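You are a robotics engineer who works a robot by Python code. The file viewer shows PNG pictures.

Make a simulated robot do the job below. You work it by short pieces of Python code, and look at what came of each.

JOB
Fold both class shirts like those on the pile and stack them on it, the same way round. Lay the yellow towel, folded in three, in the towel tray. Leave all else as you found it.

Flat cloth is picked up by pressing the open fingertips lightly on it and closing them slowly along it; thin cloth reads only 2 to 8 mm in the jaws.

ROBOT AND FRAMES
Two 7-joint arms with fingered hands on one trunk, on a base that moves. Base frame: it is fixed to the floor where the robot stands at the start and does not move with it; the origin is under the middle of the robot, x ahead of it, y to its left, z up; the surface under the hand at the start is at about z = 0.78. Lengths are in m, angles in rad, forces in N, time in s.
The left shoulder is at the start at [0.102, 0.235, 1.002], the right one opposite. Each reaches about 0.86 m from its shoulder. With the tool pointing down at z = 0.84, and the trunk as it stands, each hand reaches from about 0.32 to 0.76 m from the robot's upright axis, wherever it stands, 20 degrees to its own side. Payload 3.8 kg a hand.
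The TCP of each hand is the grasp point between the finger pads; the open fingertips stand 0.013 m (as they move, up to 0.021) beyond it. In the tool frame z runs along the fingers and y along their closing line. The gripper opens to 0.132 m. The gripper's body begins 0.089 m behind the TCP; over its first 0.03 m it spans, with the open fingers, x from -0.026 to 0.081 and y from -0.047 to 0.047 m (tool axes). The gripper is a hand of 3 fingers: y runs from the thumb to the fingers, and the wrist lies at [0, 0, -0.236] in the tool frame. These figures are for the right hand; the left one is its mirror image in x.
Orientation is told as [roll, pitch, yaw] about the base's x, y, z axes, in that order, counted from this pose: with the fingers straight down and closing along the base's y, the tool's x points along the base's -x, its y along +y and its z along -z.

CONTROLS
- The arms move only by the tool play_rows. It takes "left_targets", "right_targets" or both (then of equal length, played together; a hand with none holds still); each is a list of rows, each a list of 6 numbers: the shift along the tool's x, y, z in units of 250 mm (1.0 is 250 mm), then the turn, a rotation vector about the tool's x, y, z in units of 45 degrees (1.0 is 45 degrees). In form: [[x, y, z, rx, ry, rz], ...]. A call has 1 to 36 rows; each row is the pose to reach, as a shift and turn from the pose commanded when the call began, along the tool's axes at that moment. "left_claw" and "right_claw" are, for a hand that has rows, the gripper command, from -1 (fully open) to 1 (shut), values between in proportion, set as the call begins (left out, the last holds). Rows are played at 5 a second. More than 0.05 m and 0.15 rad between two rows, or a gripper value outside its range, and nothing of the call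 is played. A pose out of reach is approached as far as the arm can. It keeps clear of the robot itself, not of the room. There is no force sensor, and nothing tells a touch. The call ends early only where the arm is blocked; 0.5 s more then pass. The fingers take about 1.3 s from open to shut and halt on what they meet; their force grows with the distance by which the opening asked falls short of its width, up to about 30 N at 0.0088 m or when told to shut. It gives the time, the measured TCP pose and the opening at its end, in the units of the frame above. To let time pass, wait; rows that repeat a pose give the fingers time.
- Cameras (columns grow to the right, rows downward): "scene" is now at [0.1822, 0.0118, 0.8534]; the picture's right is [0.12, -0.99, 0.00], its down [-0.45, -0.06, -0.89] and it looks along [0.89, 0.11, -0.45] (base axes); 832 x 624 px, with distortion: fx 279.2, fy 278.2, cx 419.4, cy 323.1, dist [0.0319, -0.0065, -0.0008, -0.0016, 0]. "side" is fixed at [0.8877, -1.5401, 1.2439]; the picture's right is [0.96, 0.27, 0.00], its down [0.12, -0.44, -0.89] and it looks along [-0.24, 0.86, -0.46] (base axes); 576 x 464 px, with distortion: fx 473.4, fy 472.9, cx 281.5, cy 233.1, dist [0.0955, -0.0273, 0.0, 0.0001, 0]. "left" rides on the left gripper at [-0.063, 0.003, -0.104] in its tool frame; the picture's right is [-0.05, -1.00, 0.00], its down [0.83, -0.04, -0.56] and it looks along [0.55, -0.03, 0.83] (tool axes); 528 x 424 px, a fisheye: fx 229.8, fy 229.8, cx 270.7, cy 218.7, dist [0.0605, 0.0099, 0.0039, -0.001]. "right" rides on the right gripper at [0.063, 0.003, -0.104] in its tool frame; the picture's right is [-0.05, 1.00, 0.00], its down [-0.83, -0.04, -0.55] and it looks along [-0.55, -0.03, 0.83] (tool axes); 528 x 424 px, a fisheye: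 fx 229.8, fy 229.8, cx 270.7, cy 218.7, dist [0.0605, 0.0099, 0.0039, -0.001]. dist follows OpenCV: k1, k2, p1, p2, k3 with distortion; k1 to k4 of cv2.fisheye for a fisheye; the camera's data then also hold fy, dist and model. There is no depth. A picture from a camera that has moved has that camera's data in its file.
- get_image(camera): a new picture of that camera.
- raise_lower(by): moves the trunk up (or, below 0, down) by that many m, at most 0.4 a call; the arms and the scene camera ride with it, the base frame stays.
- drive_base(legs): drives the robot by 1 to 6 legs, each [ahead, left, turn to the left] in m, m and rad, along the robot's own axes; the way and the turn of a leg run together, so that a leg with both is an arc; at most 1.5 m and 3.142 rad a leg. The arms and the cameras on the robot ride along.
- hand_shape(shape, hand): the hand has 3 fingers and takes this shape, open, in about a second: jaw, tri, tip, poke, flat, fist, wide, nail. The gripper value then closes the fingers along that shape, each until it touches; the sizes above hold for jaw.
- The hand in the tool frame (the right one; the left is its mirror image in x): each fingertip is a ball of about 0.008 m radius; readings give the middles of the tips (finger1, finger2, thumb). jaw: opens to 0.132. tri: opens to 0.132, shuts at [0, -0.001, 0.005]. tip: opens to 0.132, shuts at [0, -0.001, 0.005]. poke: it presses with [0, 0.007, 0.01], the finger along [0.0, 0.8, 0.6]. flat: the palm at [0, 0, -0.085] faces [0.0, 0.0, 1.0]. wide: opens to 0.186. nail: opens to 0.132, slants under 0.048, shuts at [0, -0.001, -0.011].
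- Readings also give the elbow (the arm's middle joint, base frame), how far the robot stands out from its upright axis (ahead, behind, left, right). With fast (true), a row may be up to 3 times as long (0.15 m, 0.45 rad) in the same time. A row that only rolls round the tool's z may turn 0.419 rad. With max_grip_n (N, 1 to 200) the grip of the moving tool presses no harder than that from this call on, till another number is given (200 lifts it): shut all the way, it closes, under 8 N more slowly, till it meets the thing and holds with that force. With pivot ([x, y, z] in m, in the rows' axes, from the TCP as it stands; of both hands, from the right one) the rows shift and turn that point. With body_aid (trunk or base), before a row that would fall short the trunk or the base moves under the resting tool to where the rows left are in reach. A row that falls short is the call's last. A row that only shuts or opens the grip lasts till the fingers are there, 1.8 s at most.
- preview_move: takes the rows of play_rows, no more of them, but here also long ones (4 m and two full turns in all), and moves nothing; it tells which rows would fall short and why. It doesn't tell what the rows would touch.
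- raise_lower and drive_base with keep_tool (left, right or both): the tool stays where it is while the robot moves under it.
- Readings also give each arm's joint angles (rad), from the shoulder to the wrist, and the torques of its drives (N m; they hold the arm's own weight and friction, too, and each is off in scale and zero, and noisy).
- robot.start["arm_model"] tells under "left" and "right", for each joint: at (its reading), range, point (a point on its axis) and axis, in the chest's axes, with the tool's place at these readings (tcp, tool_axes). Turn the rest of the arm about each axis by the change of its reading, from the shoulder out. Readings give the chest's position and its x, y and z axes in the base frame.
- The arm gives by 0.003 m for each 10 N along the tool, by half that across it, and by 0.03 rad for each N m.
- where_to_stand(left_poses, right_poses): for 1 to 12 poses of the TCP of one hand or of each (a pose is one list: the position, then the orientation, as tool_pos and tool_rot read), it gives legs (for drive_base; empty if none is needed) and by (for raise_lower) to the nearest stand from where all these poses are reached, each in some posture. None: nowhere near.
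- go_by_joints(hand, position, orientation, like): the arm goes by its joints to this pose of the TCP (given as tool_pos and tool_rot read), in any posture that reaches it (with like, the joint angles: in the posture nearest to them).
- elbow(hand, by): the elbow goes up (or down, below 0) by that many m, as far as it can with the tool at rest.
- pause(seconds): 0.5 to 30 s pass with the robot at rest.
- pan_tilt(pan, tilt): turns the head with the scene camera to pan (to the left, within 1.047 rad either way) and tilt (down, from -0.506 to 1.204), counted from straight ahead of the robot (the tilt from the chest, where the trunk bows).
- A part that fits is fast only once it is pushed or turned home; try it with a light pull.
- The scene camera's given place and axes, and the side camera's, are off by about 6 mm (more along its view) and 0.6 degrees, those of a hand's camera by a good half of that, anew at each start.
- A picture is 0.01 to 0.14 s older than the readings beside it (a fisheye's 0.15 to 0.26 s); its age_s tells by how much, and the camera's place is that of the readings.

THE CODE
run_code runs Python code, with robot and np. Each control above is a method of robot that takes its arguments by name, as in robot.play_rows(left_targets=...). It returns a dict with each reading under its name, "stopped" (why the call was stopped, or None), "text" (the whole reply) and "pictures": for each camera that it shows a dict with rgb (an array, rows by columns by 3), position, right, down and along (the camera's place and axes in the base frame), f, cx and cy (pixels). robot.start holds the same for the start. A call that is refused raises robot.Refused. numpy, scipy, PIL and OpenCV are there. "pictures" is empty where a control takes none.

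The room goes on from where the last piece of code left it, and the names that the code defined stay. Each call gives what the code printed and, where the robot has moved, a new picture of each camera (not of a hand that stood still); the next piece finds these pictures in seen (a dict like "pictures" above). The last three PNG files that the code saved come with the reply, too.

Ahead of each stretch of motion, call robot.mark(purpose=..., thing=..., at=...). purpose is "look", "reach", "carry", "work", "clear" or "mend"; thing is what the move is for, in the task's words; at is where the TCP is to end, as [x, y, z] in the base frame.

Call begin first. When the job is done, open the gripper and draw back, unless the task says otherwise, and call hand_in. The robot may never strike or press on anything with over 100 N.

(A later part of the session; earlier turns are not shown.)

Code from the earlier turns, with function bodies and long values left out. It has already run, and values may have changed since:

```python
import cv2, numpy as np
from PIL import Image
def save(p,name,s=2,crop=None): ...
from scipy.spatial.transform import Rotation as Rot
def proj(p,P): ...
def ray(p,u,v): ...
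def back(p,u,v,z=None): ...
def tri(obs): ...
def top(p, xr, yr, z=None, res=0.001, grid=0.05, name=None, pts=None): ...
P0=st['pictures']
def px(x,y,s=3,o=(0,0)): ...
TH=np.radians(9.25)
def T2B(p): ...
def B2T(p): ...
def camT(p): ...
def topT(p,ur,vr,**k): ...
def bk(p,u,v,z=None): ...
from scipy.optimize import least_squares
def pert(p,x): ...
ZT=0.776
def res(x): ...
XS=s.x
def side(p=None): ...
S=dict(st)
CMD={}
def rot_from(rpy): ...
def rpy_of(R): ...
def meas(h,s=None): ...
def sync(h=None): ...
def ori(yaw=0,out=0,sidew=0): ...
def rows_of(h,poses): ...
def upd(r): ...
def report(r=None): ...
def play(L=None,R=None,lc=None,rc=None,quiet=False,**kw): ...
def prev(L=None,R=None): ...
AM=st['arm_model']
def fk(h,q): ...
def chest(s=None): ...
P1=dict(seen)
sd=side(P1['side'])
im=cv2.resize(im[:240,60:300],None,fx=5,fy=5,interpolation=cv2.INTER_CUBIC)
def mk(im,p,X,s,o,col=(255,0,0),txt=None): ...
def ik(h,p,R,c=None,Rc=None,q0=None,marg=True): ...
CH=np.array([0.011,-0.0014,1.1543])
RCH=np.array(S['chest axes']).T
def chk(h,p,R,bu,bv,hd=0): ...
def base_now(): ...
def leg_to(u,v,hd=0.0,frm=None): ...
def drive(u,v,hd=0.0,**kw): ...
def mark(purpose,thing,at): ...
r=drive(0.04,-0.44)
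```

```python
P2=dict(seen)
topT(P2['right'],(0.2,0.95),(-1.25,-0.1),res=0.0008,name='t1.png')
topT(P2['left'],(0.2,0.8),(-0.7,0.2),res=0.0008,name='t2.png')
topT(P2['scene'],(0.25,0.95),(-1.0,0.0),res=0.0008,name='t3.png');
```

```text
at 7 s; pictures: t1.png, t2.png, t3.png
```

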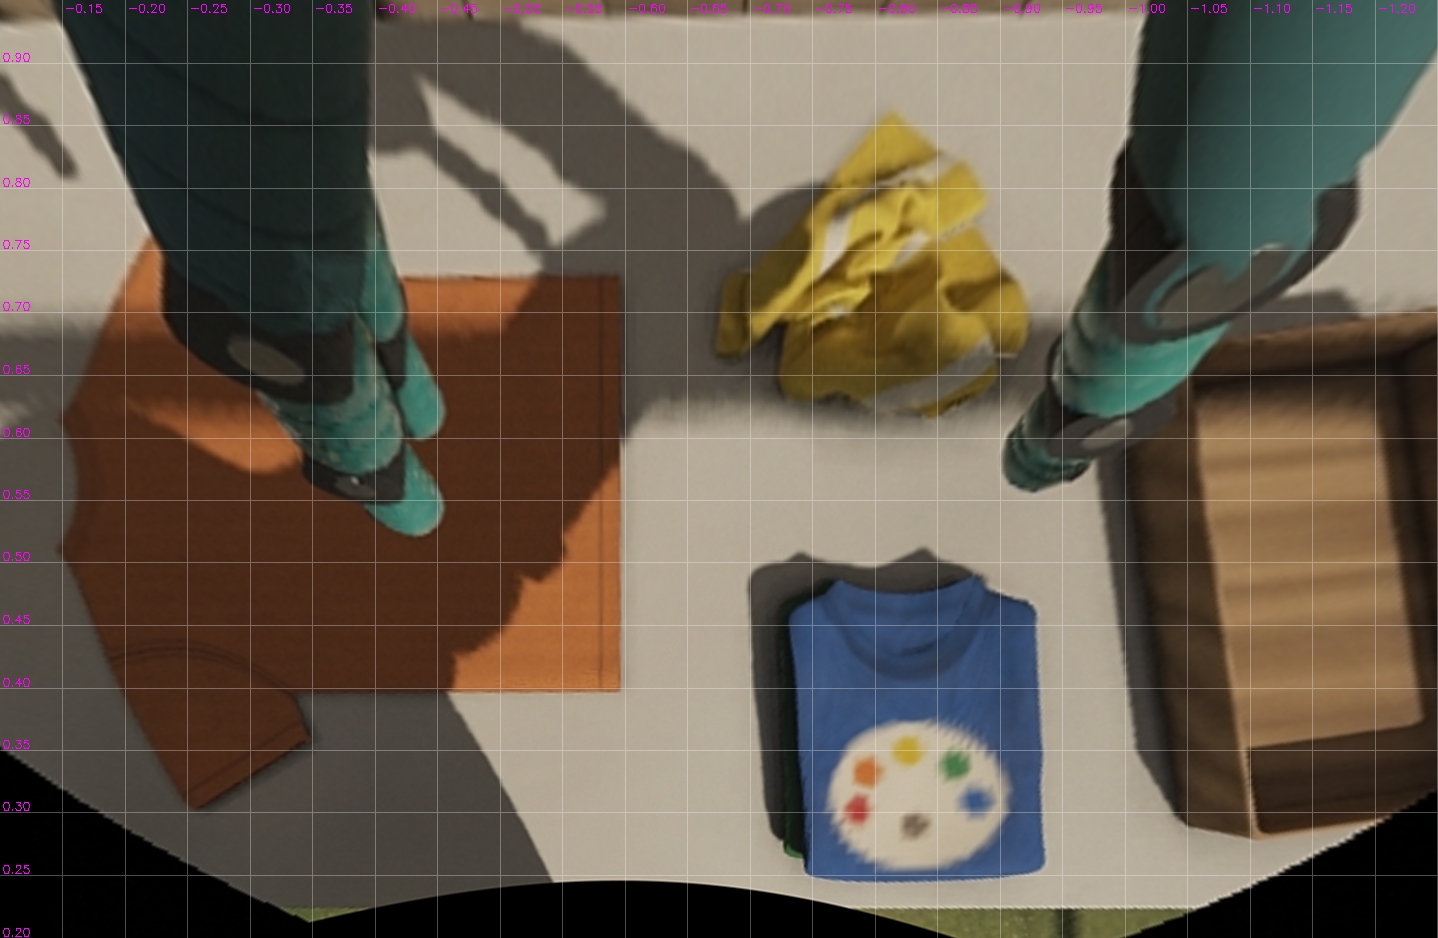

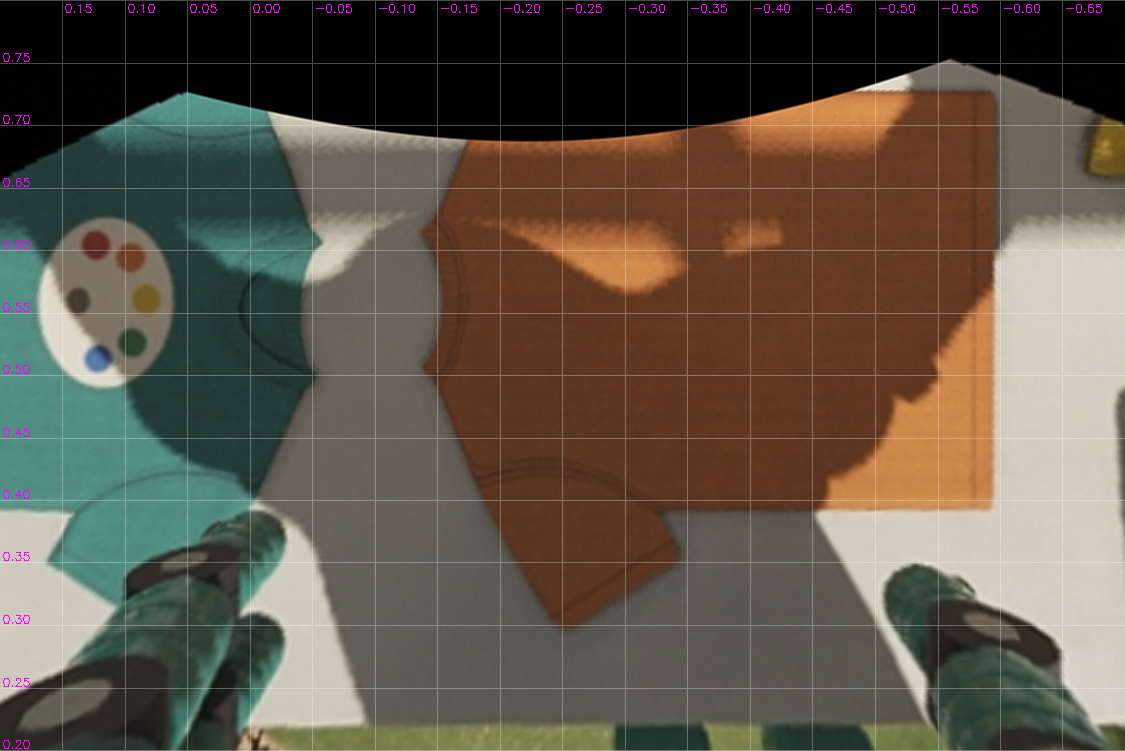

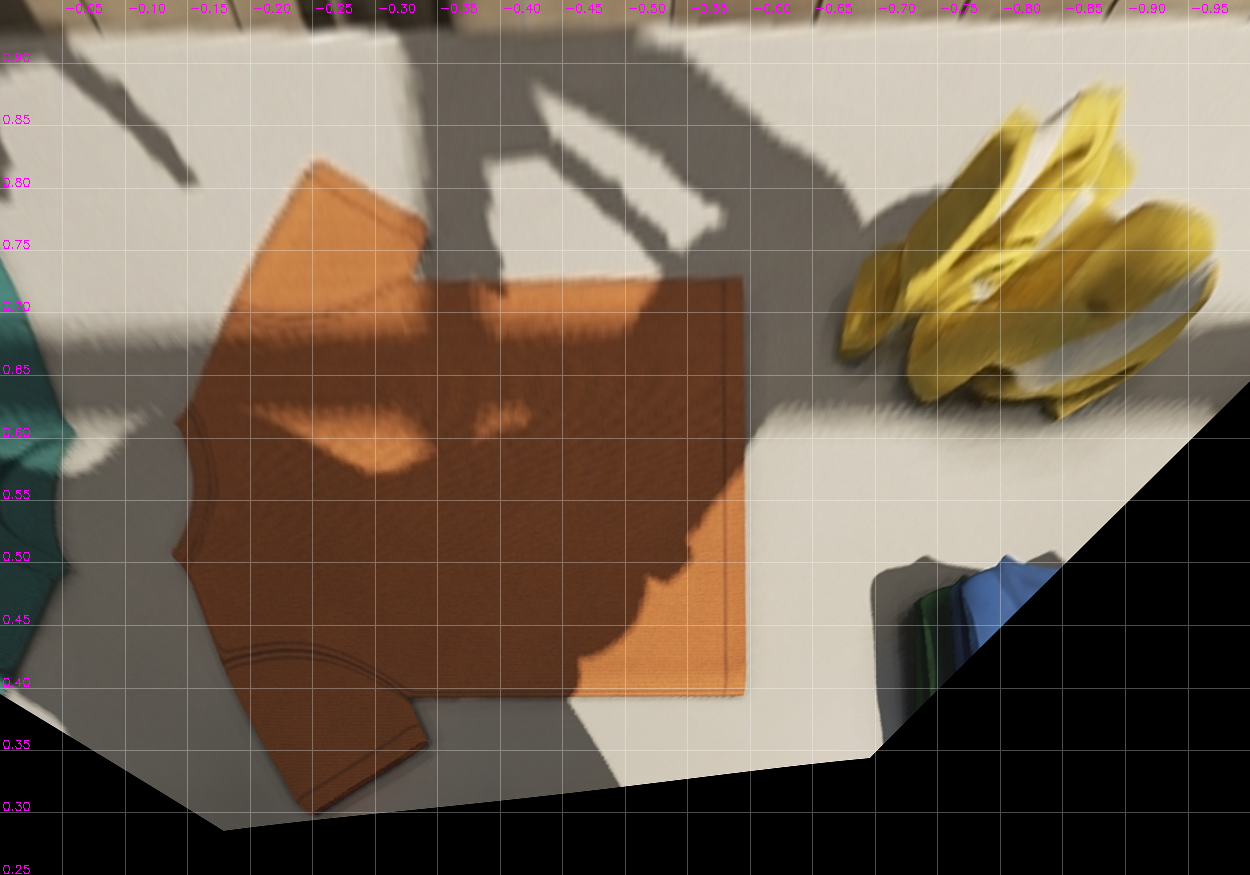

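```python
from scipy.spatial.transform import Slerp
from scipy.interpolate import PchipInterpolator
def claw(g): return float(np.clip(1-2*g/0.132,-1,1))
def ease(n):
    t=np.arange(1,n+1)/n
    return 0.35*t+0.65*(t*t*(3-2*t))
def path(h,wps,n,ts=None,start=None):
    """smooth path from the commanded pose through waypoints [(p,R)..] in n rows"""
    W=[start or CMD[h]]+[(np.array(p,float),R) for p,R in wps]
    P=np.array([w[0] for w in W]);Rs=Rot.from_matrix(np.array([w[1] for w in W]))
    if ts is None:
        d=np.array([max(np.linalg.norm(P[i+1]-P[i]),0.25*(Rs[i].inv()*Rs[i+1]).magnitude(),1e-4) for i in range(len(W)-1)])
        ts=np.cumsum(d)/d.sum()
    ts=np.r_[0,ts];ts[-1]=1
    s=np.clip(ease(n),0,1)
    pp=PchipInterpolator(ts,P)(s) if len(W)>2 else P[0]+s[:,None]*(P[1]-P[0])
    rr=Slerp(ts,Rs)(s).as_matrix()
    return [(pp[i],rr[i]) for i in range(n)]
def steps(h,Q):
    W=[CMD[h]]+list(Q)
    return round(max(np.linalg.norm(W[i+1][0]-W[i][0]) for i in range(len(Q))),4),round(max(Rot.from_matrix(W[i][1].T@W[i+1][1]).magnitude() for i in range(len(Q))),3)
def tips(h):
    p,R=meas(h);return np.array([p+R@np.array(t) for t in S[h+'_fingertips']])
QL=path('left',[([0.385,-0.25,0.90],ori(65)),([0.3385,-0.258,0.82],ori(90))],16)
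QR=path('right',[([0.425,-0.58,0.90],ori(65)),([0.4205,-0.573,0.82],ori(90))],16)
print(steps('left',QL),steps('right',QR));print(prev(QL,QR))
```

```text
(np.float64(0.025), 0.13) (np.float64(0.0207), 0.13)
every row is in reach
left fingertips at the last pose, as now bent (base frame): [[0.3, -0.201, 0.815], [0.304, -0.224, 0.815], [0.449, -0.188, 0.816]]
right fingertips at the last pose, as now bent (base frame): [[0.436, -0.522, 0.815], [0.432, -0.498, 0.815], [0.581, -0.486, 0.816]]
at 7 s; pictures: scene, side
```

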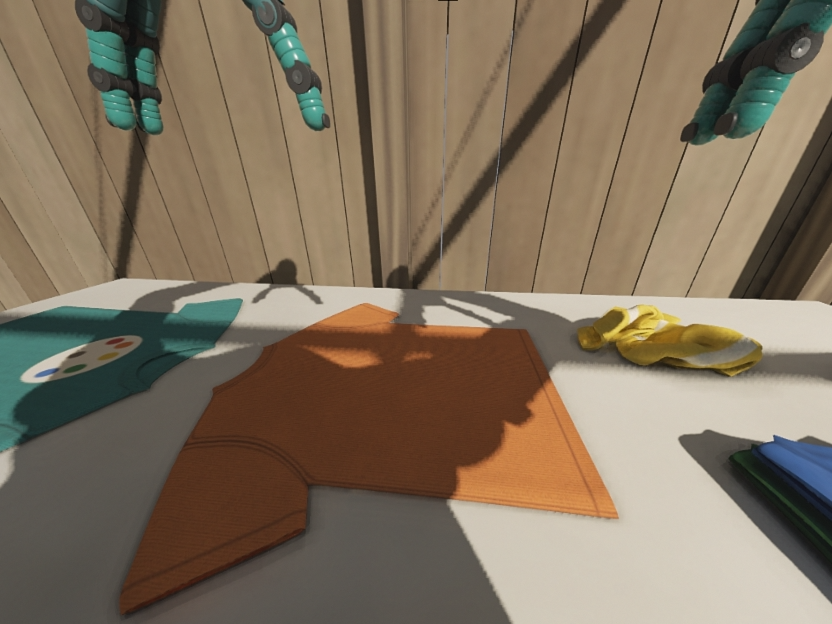

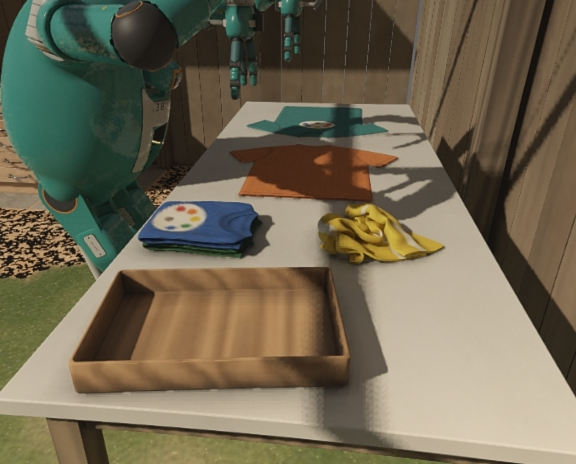

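```python
mark('look','orange class shirt',meas('left')[0])
upd(robot.pan_tilt(pan=0.0,tilt=0.75))
mark('reach','orange class shirt',QL[-1][0])
r=play(QL,QR,claw(0.032),claw(0.032))
print(S['left_fingertips'],S['right_fingertips']);print(tips('left').round(4),tips('right').round(4))
print(S['left_joint torques'],S['right_joint torques'],S['chest position'])
```

```text
left uvz [ 0.3394 -0.2585  0.819 ] err mm [ 0.9 -0.5 -1. ] angerr 0.003 gap 0.0308 q [ 1.17  1.22 -1.21  2.43 -1.93  1.45  1.48]
right uvz [ 0.4195 -0.5739  0.8196] err mm [-1.  -0.9 -0.4] angerr 0.004 gap 0.0326 q [ 1.34  0.89 -1.22  2.07  1.28 -1.52 -1.7 ]
t 11.6 stopped None
[[-0.0124, 0.0237, 0.0049], [0.0114, 0.0245, 0.0045], [-0.0002, -0.0248, 0.0053]] [[0.0115, 0.0246, 0.0056], [-0.0123, 0.0237, 0.0046], [0.0003, -0.0243, 0.004]]
[[ 0.3157 -0.2461  0.814 ]
 [ 0.3149 -0.2699  0.8145]
 [ 0.3642 -0.2583  0.8137]] [[ 0.3949 -0.5854  0.8139]
 [ 0.3958 -0.5616  0.8149]
 [ 0.4438 -0.5742  0.8157]]
[11.16, 6.13, 3.34, 1.45, 0.01, 0.07, 0.0] [15.01, 5.25, 7.74, 1.25, 0.11, 0.11, -0.11] [0.1199, -0.4436, 1.1537]
at 12 s; pictures: scene, right, left, side
```

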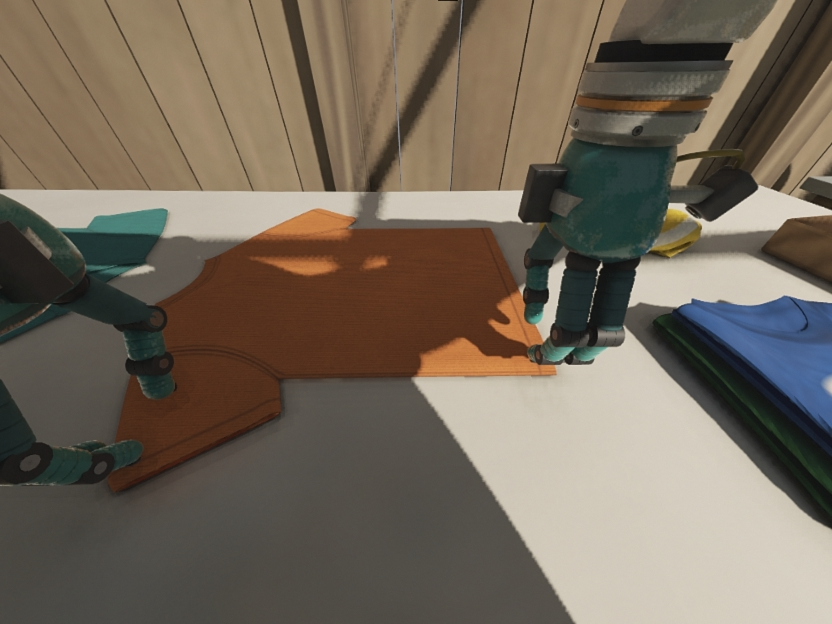

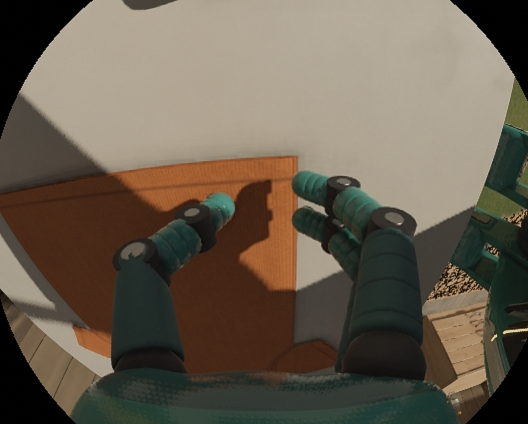

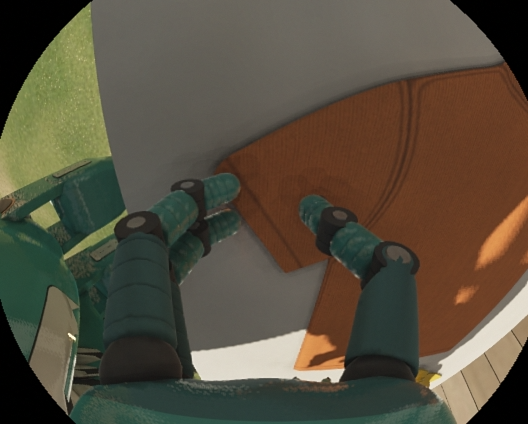

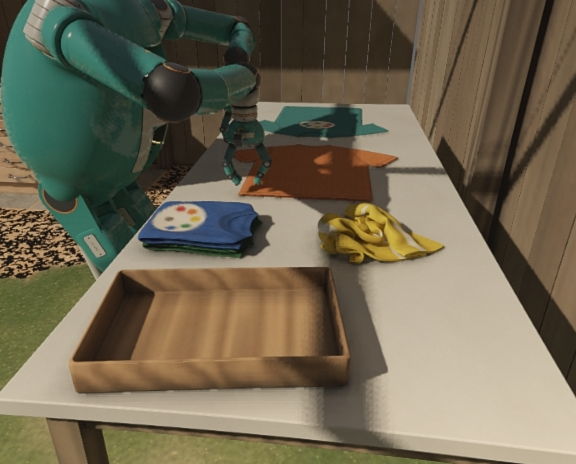

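```python
P3=dict(seen)
def overlay(p,pts,name,s=3,crop=None,cols=None):
    im=p['rgb'];o=(0,0)
    if crop: im=im[crop[1]:crop[3],crop[0]:crop[2]];o=crop[:2]
    im=cv2.resize(im,None,fx=s,fy=s,interpolation=cv2.INTER_CUBIC)
    for i,X in enumerate(pts): mk(im,p,X,s,o,cols[i] if cols else (255,0,0))
    Image.fromarray(im).save(name)
for h in('left','right'):
    t=tips(h);g=t.copy();g[:,2]=ZT
    overlay(P3[h],list(t)+list(g),h+'.png',5,(150,100,400,300),[(255,0,0)]*3+[(255,255,0)]*3)
save(P2['right'],'a.png',6,(260,60,360,140))
```

```text
at 12 s; pictures: left.png, right.png, a.png
```

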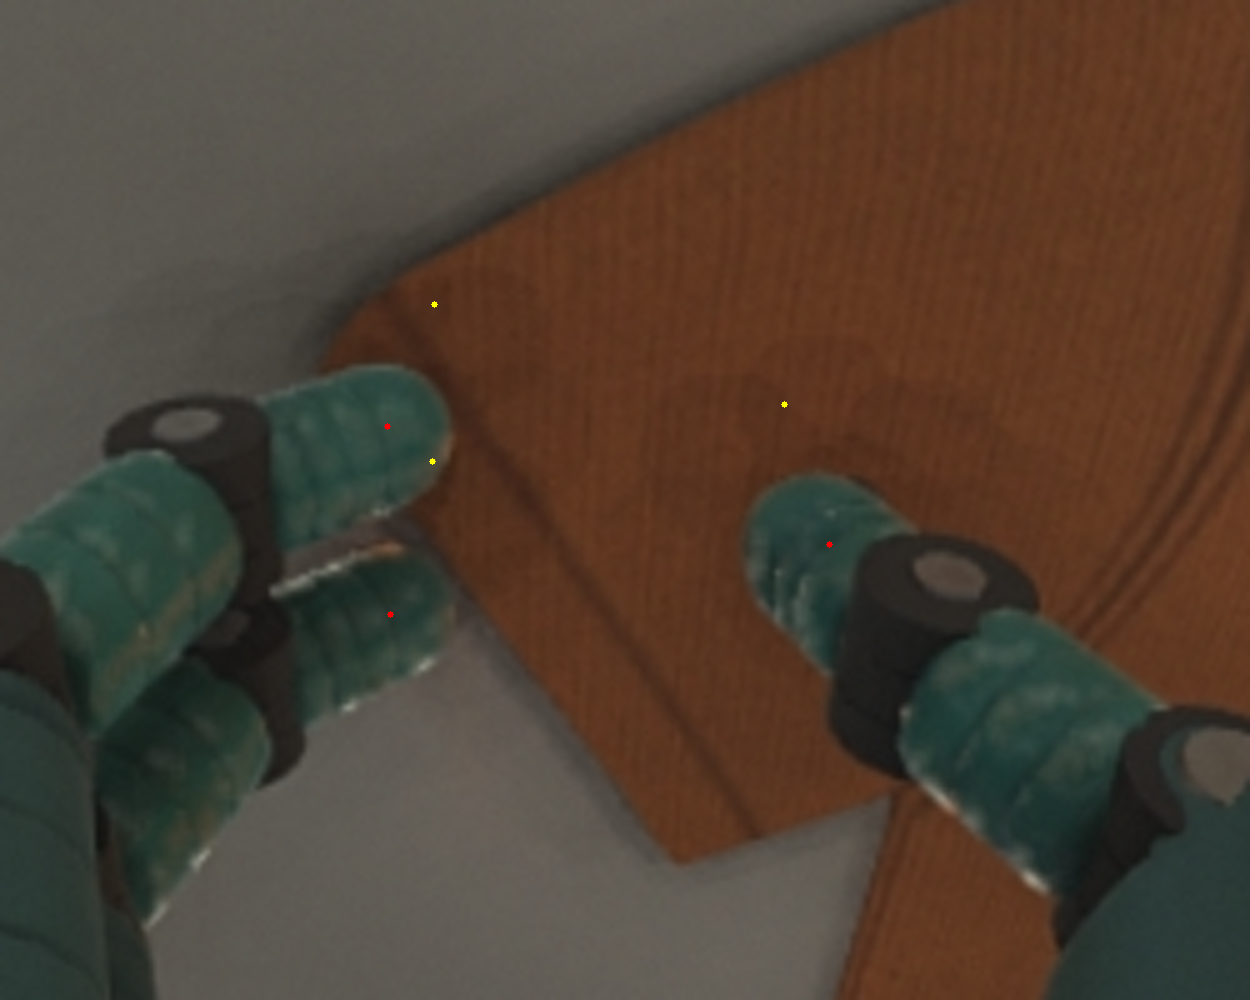

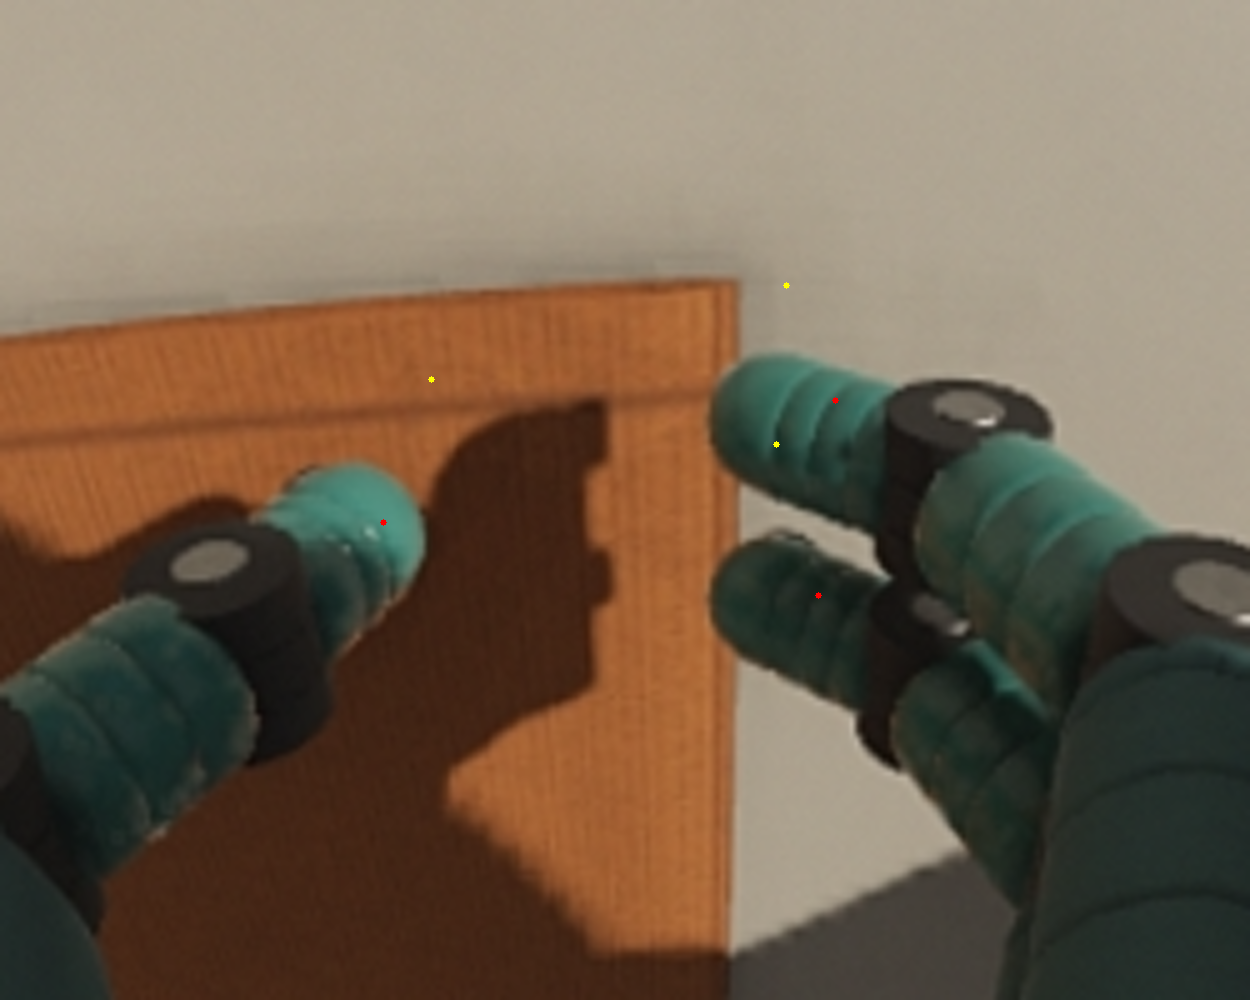

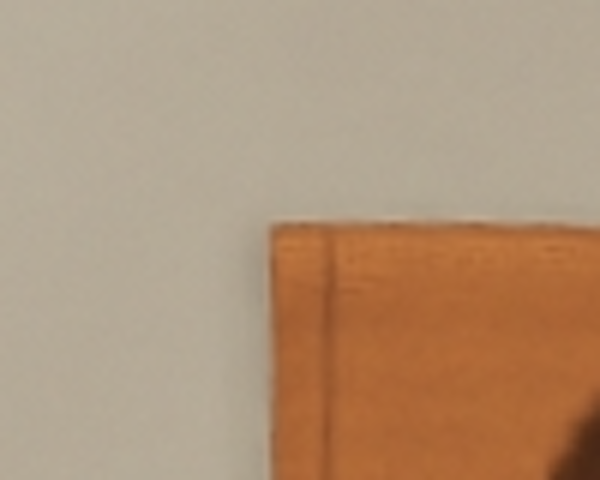

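```python
def orange(p):
    a=p['rgb'].astype(np.float32)+3
    return cv2.GaussianBlur(np.clip(((a[...,0]-a[...,2])/a.sum(-1)-0.12)/0.2,0,1),(0,0),0.7)
W0=dict(HN=[0.396,-0.596],HF=[0.730,-0.596],SL=[0.358,-0.347],NN=[0.507,-0.142],NF=[0.614,-0.142],AP=[0.395,-0.330])
views=[('right',0,P0['right']),('left',0,P0['left']),('scene',0,P0['scene']),('right',0,P1['right']),('left',0,P1['left']),('scene',0,P1['scene']),('right',1,P2['right']),('left',1,P2['left']),('scene',1,P2['scene']),('right',1,P3['right']),('left',1,P3['left']),('scene',1,P3['scene']),('side',0,P1['side'])]
OBS=[];tiles=[]
for vi,(c,b,p) in enumerate(views):
    O=orange(p);pp=pert(p,XS) if c=='side' else p
    for n,w in W0.items():
        uv=proj(pp,T2B([*w,0.776]));H,Wd=O.shape
        if not(14<uv[0]<Wd-14 and 14<uv[1]<H-14): continue
        q=uv.astype(np.float32).reshape(1,1,2).copy()
        for win in (9,4): q=cv2.cornerSubPix(O,q,(win,win),(-1,-1),(3,40,0.01))
        q=q[0,0]
        t=cv2.resize(cv2.getRectSubPix(p['rgb'],(25,25),(float(q[0]),float(q[1]))),None,fx=5,fy=5,interpolation=cv2.INTER_CUBIC)
        cv2.circle(t,(62,62),2,(0,0,255),-1);cv2.putText(t,'%d %s%d %s'%(len(OBS),c[0:2],vi,n),(2,12),0,0.45,(255,255,0),1)
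        tiles.append(t);OBS.append((vi,n,q.copy()))
while len(tiles)%11: tiles.append(np.zeros_like(tiles[0]))
Image.fromarray(np.vstack([np.hstack(tiles[i:i+11]) for i in range(0,len(tiles),11)])).save('a.png')
```

```text
at 12 s; pictures: a.png
```

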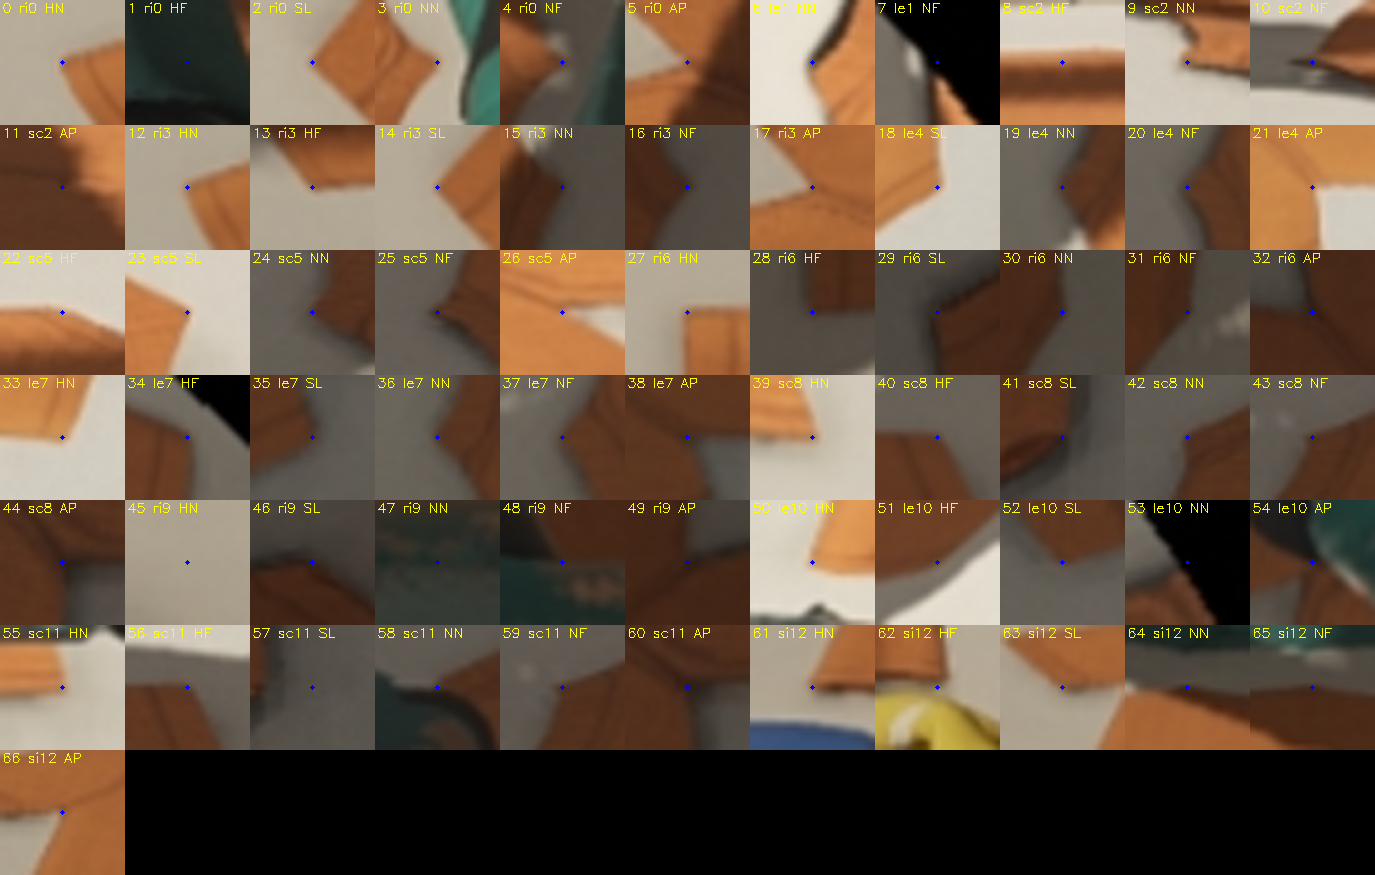

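```python
good=[0,2,3,4,5,6,9,12,13,14,15,16,17,18,19,20,21,22,23,24,25,26,27,28,29,30,32,33,34,35,36,37,38,39,40,42,43,44,49,52,55,56,59,60,61,62,63,66]
OB=[OBS[i] for i in good]+[(9,'HN',np.array(px(737,281,5,(150,100)))),(11,'SL',np.array([283.,415.5])),(10,'AP',np.array(px(893,793,5,(150,100))))]
tipobs=[]
for (x,y),t in zip([(775,412),(770,600),(360,528)],tips('right')): tipobs.append((9,T2B(t),px(x,y,5,(150,100))))
for (x,y),t in zip([(390,428),(395,613),(815,541)],tips('left')): tipobs.append((10,T2B(t),px(x,y,5,(150,100))))
def pertc(p,x):
    A=np.array([p['right'],p['down'],p['along']]).T
    return pert(p,np.r_[A@x[:3],A@x[3:6]])
names=list(W0);cams=['right','left','scene','side']
def res(x):
    cx={c:x[6*i:6*i+6] for i,c in enumerate(cams)};b=x[24:27];z=x[27];W={n:T2B([*x[28+2*i:30+2*i],z]) for i,n in enumerate(names)}
    r=[]
    for vi,n,q in OB:
        c,bb,p=views[vi];X=W[n]
        if bb==0: X=X+np.array([b[0]-b[2]*X[1],b[1]+b[2]*X[0],0])
        r+=list((proj(pertc(p,cx[c]),X)-q)/0.7)
    for vi,X,q in tipobs:
        c,bb,p=views[vi];r+=list((proj(pertc(p,cx[c]),X)-q)/1.3)
    for c in cams:
        k=0.55 if c in('left','right') else 1
        r+=list(cx[c][:3]/(np.array([0.005,0.005,0.009])*k))+list(cx[c][3:]/(0.009*k))
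    r+=list(b/np.array([0.005,0.005,0.005]))
    return np.array(r)
x0=np.r_[np.zeros(27),0.776,np.array([W0[n] for n in names]).ravel()]
s=least_squares(res,x0,loss='soft_l1',x_scale=0.003);x=s.x
CAL={c:x[6*i:6*i+6] for i,c in enumerate(cams)}
for c in cams: print(c,CAL[c].round(4))
print('base',x[24:27].round(4),'z',x[27].round(4),{n:x[28+2*i:30+2*i].round(4) for i,n in enumerate(names)})
print(np.sqrt(np.diag(np.linalg.inv(s.jac.T@s.jac)))[27]);print(res(x).round(1))
```

```text
right [ 0.0039 -0.0005 -0.0045 -0.0016  0.0046  0.004 ]
left [ 0.0001  0.0002 -0.0031 -0.0002  0.0036  0.0029]
scene [ 0.0008 -0.0013  0.0026  0.0095 -0.0037  0.0027]
side [-0.0009  0.0003 -0.0062 -0.0053 -0.0008 -0.0072]
base [ 0.0017  0.0022 -0.0034] z 0.7818 {'HN': array([ 0.3969, -0.5893]), 'HF': array([ 0.7255, -0.5897]), 'SL': array([ 0.358 , -0.3439]), 'NN': array([ 0.5082, -0.1399]), 'NF': array([ 0.6154, -0.1408]), 'AP': array([ 0.3937, -0.3273])}
0.0009444527808273706
[ 0.1  0.5 -0.5 -0.2 -1.1  2.  -0.5  1.3 -0.1  1.3 -0.1  1.7 -1.2 -1.
  0.9 -1.5  0.6 -1.   0.2 -1.5  0.6 -0.2  0.3 -0.3  1.5 -0.8  1.  -1.1
  0.7 -0.   1.4  0.5  1.4  0.5 -2.5 -0.6  0.5  3.6  0.3 -0.4 -0.5 -0.9
 -0.4 -0.5 -0.7  0.8 -0.9 -0.1 -2.7  0.3  0.3 -0.5 -0.   0.2 -0.5 -0.1
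 -1.9  0.4  0.5 -0.6 -1.   0.1 -0.5  0.3 -0.6 -0.1 -0.5 -0.2  0.6  0.5
  0.4  0.5 -0.5 -0.   0.5  0.6  2.5  0.9  0.7 -2.   0.8  1.   0.9  0.2
  0.2 -0.1  0.4  0.2 -1.1  0.1  0.5 -0.4  0.3  0.8 -0.1 -0.3 -0.1 -0.
 -0.6 -1.8 -0.1 -0.   1.6 -0.6  0.5 -0.5 -1.4 -0.  -0.5  0.  -0.8 -0.1
  0.6  0.2  1.4 -0.2 -0.9 -0.3  0.9  0.8  0.   0.1 -0.6 -0.   0.7  0.6
  0.2 -0.3  0.3  1.1 -0.4  0.3 -0.2  0.1 -0.7 -0.6 -0.1 -0.8  0.3  0.4
 -0.7]
at 12 s; pictures: none, as the robot has not moved
```

```python
def cal(name,p): return pertc(p,CAL[name])
def pic(name): return cal(name,robot.get_image(camera=name)['pictures'][name])
def C(name): return cal(name,seen[name])
mark('reach','orange class shirt',[0.3385,-0.256,0.792])
gl=np.array([0.3385,-0.256,0.796]);gr=np.array([0.4235,-0.568,0.796])
r=play(path('left',[(gl,ori(90))],4),path('right',[(gr,ori(90))],4))
print(S['left_joint torques'],S['right_joint torques'],S['left_fingertips'],S['right_fingertips'])
for k in range(2):
    gl[2]-=0.003;gr[2]-=0.003
    r=play([(gl,ori(90))],[(gr,ori(90))])
    print(S['left_joint torques'],S['right_joint torques'],S['left_fingertips'],S['right_fingertips'])
```

```text
left uvz [ 0.3396 -0.2574  0.7969] err mm [ 1.1 -1.4  0.9] angerr 0.005 gap 0.031 q [ 1.12  1.2  -1.23  2.4  -2.    1.42  1.47]
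right uvz [ 0.4245 -0.5684  0.7955] err mm [ 1.  -0.4 -0.5] angerr 0.004 gap 0.0326 q [ 1.31  0.86 -1.25  2.01  1.23 -1.49 -1.72]
t 12.9 stopped None
[10.45, 5.94, 2.73, 1.24, -0.1, 0.03, 0.0] [13.51, 5.28, 7.55, 1.19, 0.05, -0.02, -0.05] [[-0.0124, 0.0237, 0.0049], [0.0114, 0.0245, 0.0045], [-0.0002, -0.0248, 0.0053]] [[0.0115, 0.0246, 0.0056], [-0.0123, 0.0237, 0.0046], [0.0003, -0.0243, 0.004]]
left uvz [ 0.3383 -0.2565  0.795 ] err mm [-0.2 -0.5  2. ] angerr 0.007 gap 0.0334 q [ 1.12  1.2  -1.23  2.4  -2.    1.42  1.46]
right uvz [ 0.4244 -0.5685  0.7952] err mm [ 0.9 -0.5  2.2] angerr 0.004 gap 0.0325 q [ 1.31  0.86 -1.25  2.01  1.23 -1.49 -1.72]
t 13.6 stopped None
[8.8, 5.99, 1.46, 0.47, -0.27, 0.21, -0.02] [12.05, 3.82, 5.3, 0.53, 0.08, 0.12, -0.09] [[-0.0118, 0.023, 0.005], [0.012, 0.0234, 0.0046], [0.0011, -0.0247, 0.0043]] [[0.0115, 0.0246, 0.0056], [-0.0123, 0.0237, 0.0046], [0.0003, -0.0243, 0.004]]
left uvz [ 0.3385 -0.2573  0.7957] err mm [ 0.  -1.3  5.7] angerr 0.008 gap 0.0315 q [ 1.12  1.2  -1.23  2.39 -2.    1.41  1.46]
right uvz [ 0.4244 -0.5684  0.7951] err mm [ 0.9 -0.4  5.1] angerr 0.004 gap 0.0323 q [ 1.31  0.85 -1.25  2.01  1.23 -1.49 -1.72]
t 14.3 stopped None
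[6.48, 5.4, 0.04, 0.05, -0.32, -0.05, 0.05] [9.47, 3.54, 2.35, 0.35, -0.13, 0.31, 0.01] [[-0.0118, 0.0239, 0.0059], [0.0118, 0.024, 0.0051], [0.0004, -0.0238, 0.0036]] [[0.0115, 0.0246, 0.0056], [-0.0123, 0.0237, 0.0046], [0.0003, -0.0243, 0.004]]
at 14 s; pictures: scene, right, left, side
```

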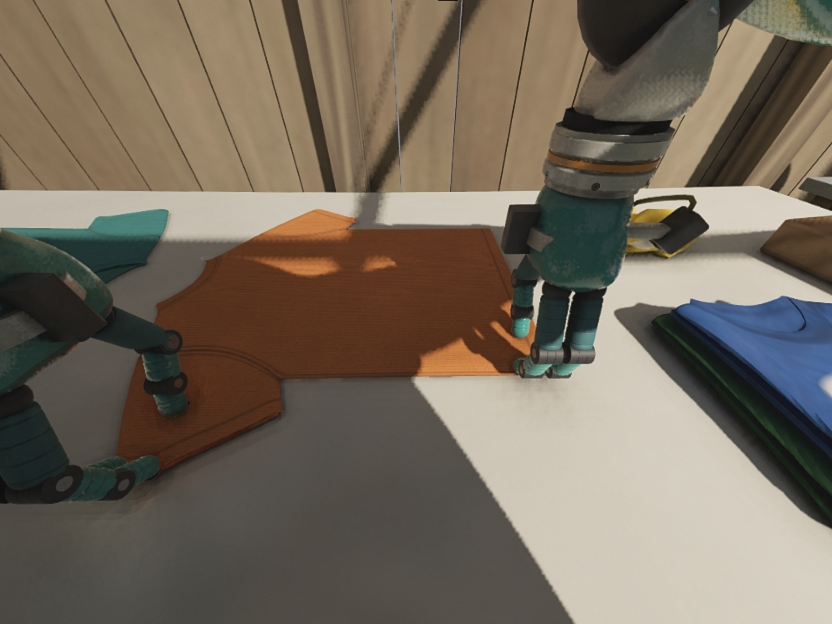

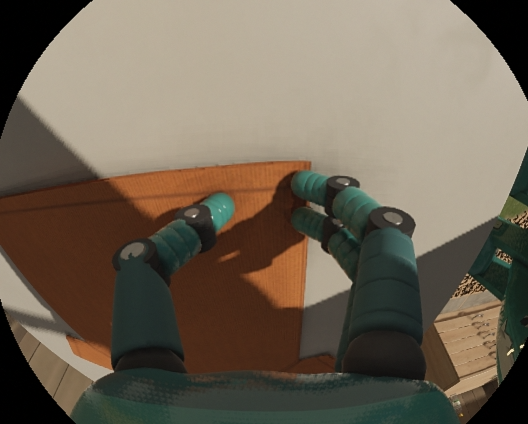

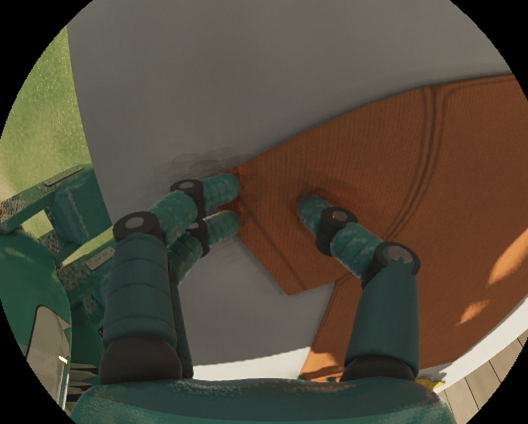

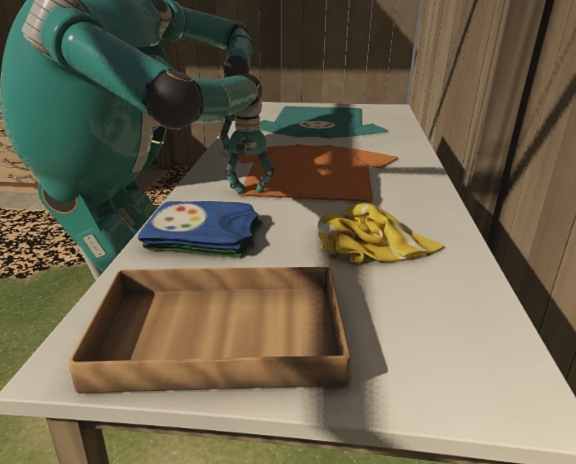

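```python
ZT=0.782;ZC=0.7955
mark('work','orange class shirt',[0.351,-0.256,0.7935])
def lin(h,d,n,z=None):
    p,R=CMD[h];out=[]
    for i in range(n):
        q=p+np.array(d)*(i+1)/n
        if z is not None:q[2]=z
        out.append((q,R))
    return out
r=play(lin('left',[0.013,0,0],5,0.7935),lin('right',[0.013,0,0],5,0.7935),1,1,max_grip_n=6)
print(S['left_fingertips'],S['right_fingertips'])
for h in('left','right'): save(robot.get_image(camera=h)['pictures'][h],h+'.png',4,(140,100,400,320))
```

```text
left uvz [ 0.3525 -0.2571  0.7958] err mm [ 1.  -1.1  2.3] angerr 0.009 gap 0.0 q [ 1.13  1.2  -1.22  2.36 -1.98  1.41  1.44]
right uvz [ 0.4363 -0.5685  0.7962] err mm [-0.2 -0.5  2.7] angerr 0.004 gap 0.0069 q [ 1.32  0.85 -1.25  1.97  1.24 -1.48 -1.75]
t 15.7 stopped None
[[-0.012, 0.0086, 0.0055], [0.0123, 0.0114, 0.0056], [-0.0006, -0.0073, 0.0054]] [[0.0123, 0.0102, 0.0049], [-0.012, 0.0112, 0.0054], [-0.0003, -0.0119, 0.004]]
at 16 s; pictures: scene, right, left, side, left.png, right.png
```

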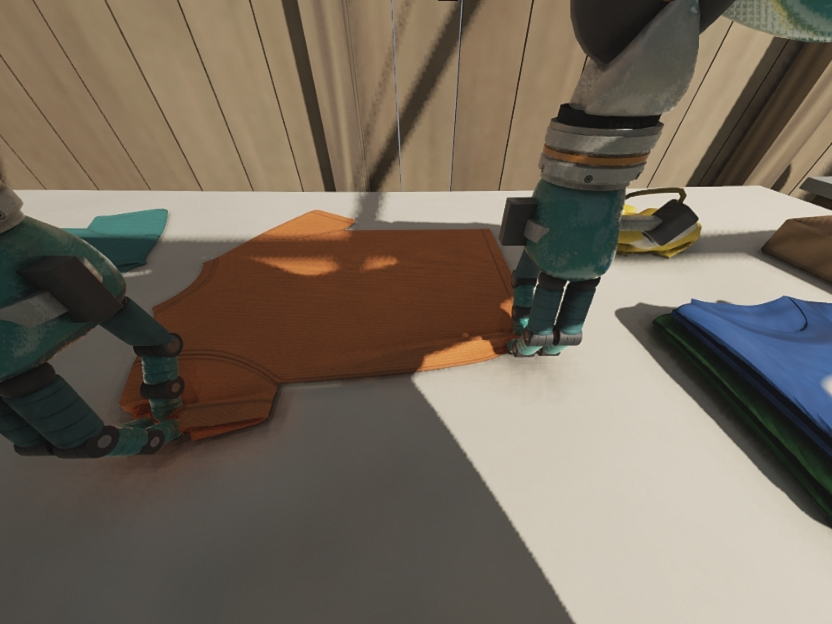

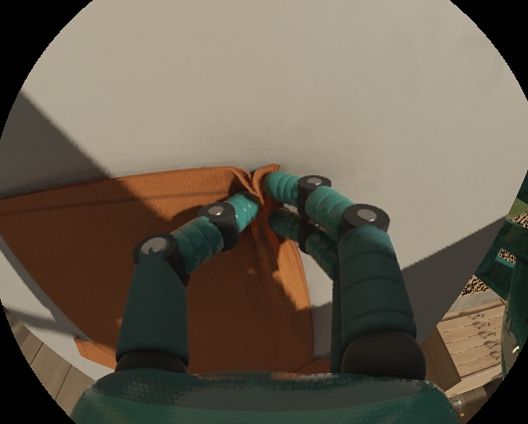

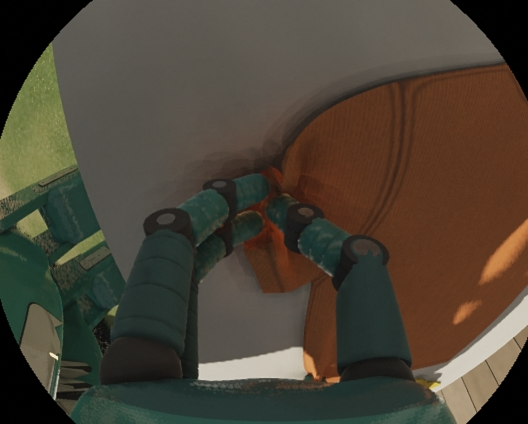

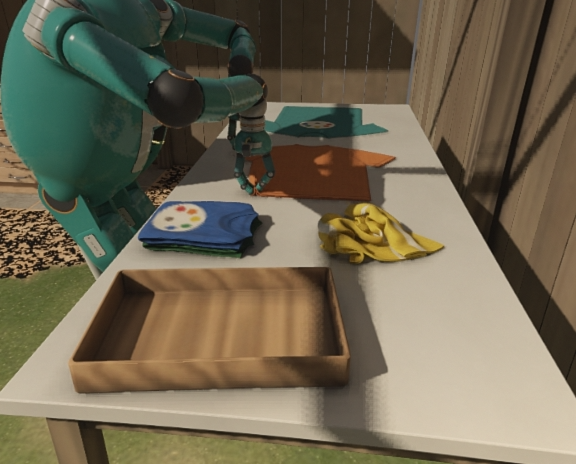

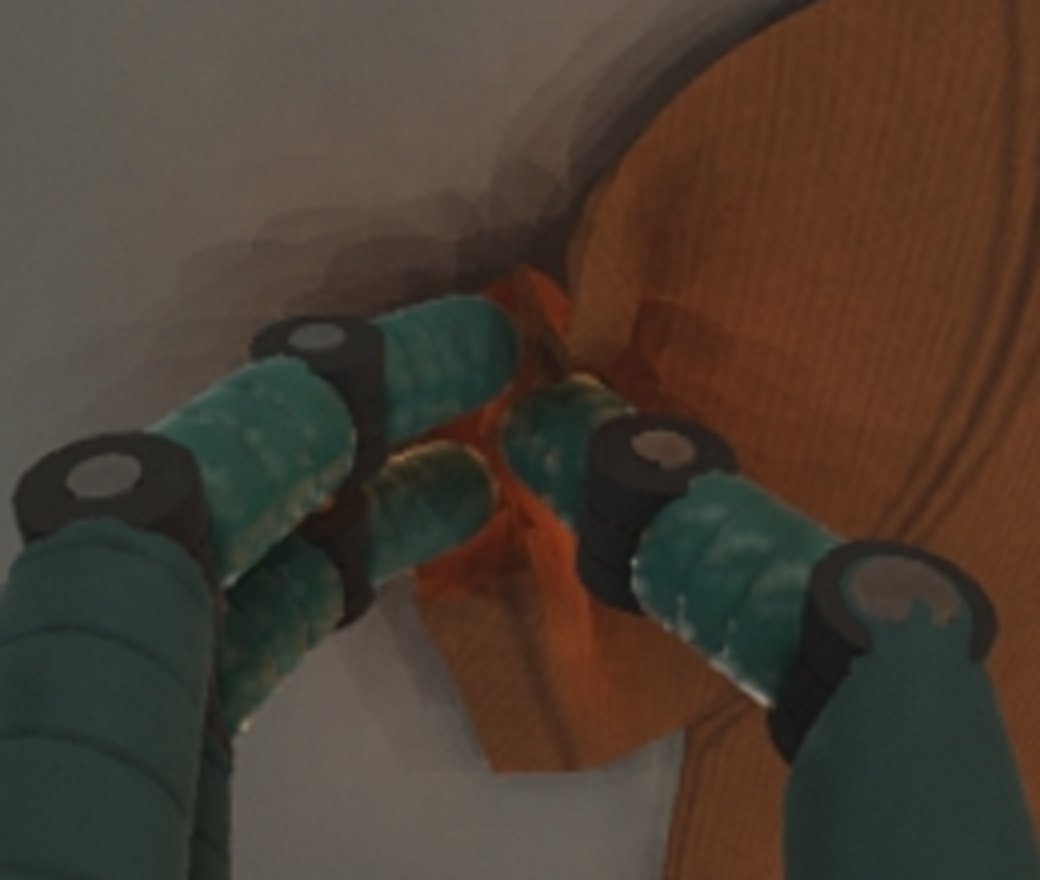

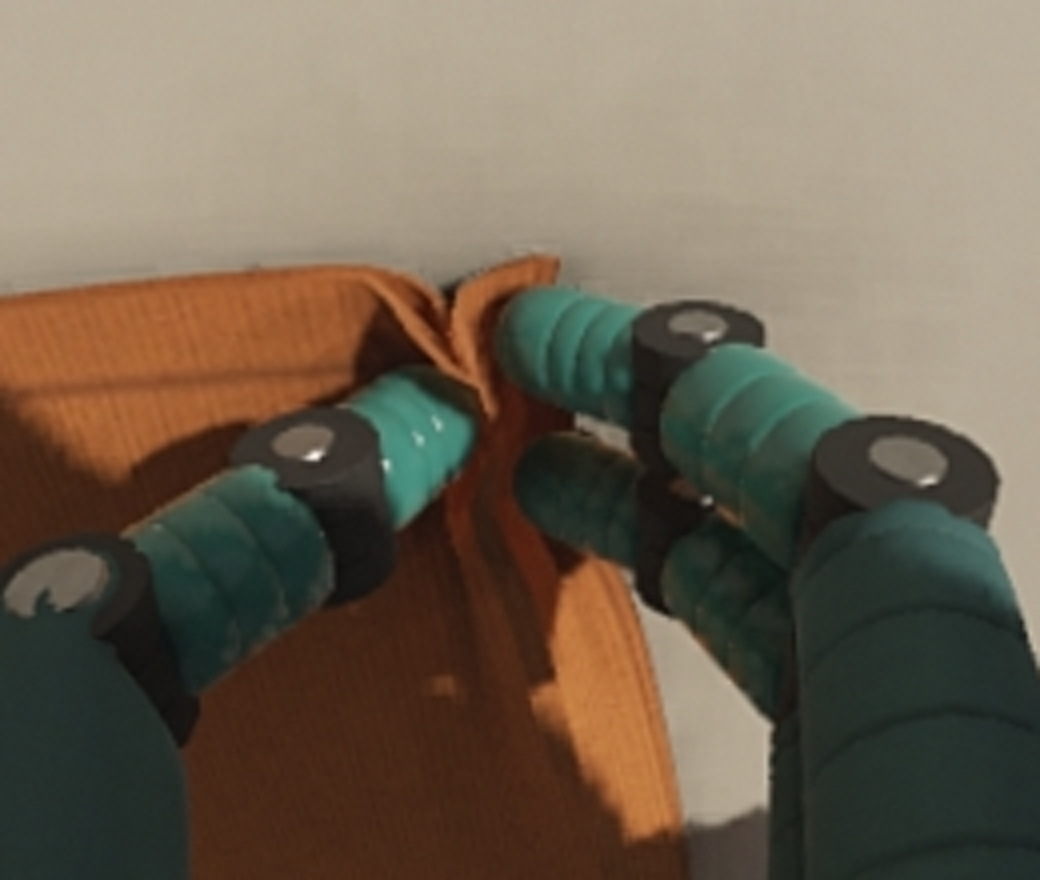

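```python
mark('work','orange class shirt',[0.365,-0.256,0.84])
r=play(path('left',[([0.352,-0.256,0.80],ori(90)),([0.366,-0.256,0.84],ori(90))],5,ts=[0.3,1]),path('right',[([0.437,-0.568,0.797],ori(90)),([0.443,-0.568,0.815],ori(90))],5,ts=[0.3,1]),1,1,max_grip_n=25)
print(S['left_fingertips'],S['right_fingertips'])
def handshots(s=4,crop=(140,100,400,320)):
    ims=[]
    for h in('left','right'):
        im=robot.get_image(camera=h)['pictures'][h]['rgb'][crop[1]:crop[3],crop[0]:crop[2]]
        ims.append(cv2.resize(im,None,fx=s,fy=s,interpolation=cv2.INTER_CUBIC))
    Image.fromarray(np.hstack(ims)).save('hands.png')
handshots(3)
```

```text
left uvz [ 0.3656 -0.256   0.84  ] err mm [-0.4  0.   0. ] angerr 0.005 gap 0.0 q [ 1.21  1.24 -1.15  2.37 -1.83  1.47  1.41]
right uvz [ 0.4432 -0.5695  0.8154] err mm [ 0.2 -1.5  0.4] angerr 0.004 gap 0.0 q [ 1.35  0.86 -1.22  1.97  1.28 -1.51 -1.77]
t 17.5 stopped None
[[-0.0127, 0.0045, 0.0049], [0.012, 0.0039, 0.0046], [-0.0001, -0.0074, 0.0041]] [[0.0121, 0.0031, 0.0064], [-0.0116, 0.0032, 0.0047], [0.0005, -0.0076, 0.0038]]
at 19 s; pictures: scene, right, left, side, hands.png
```

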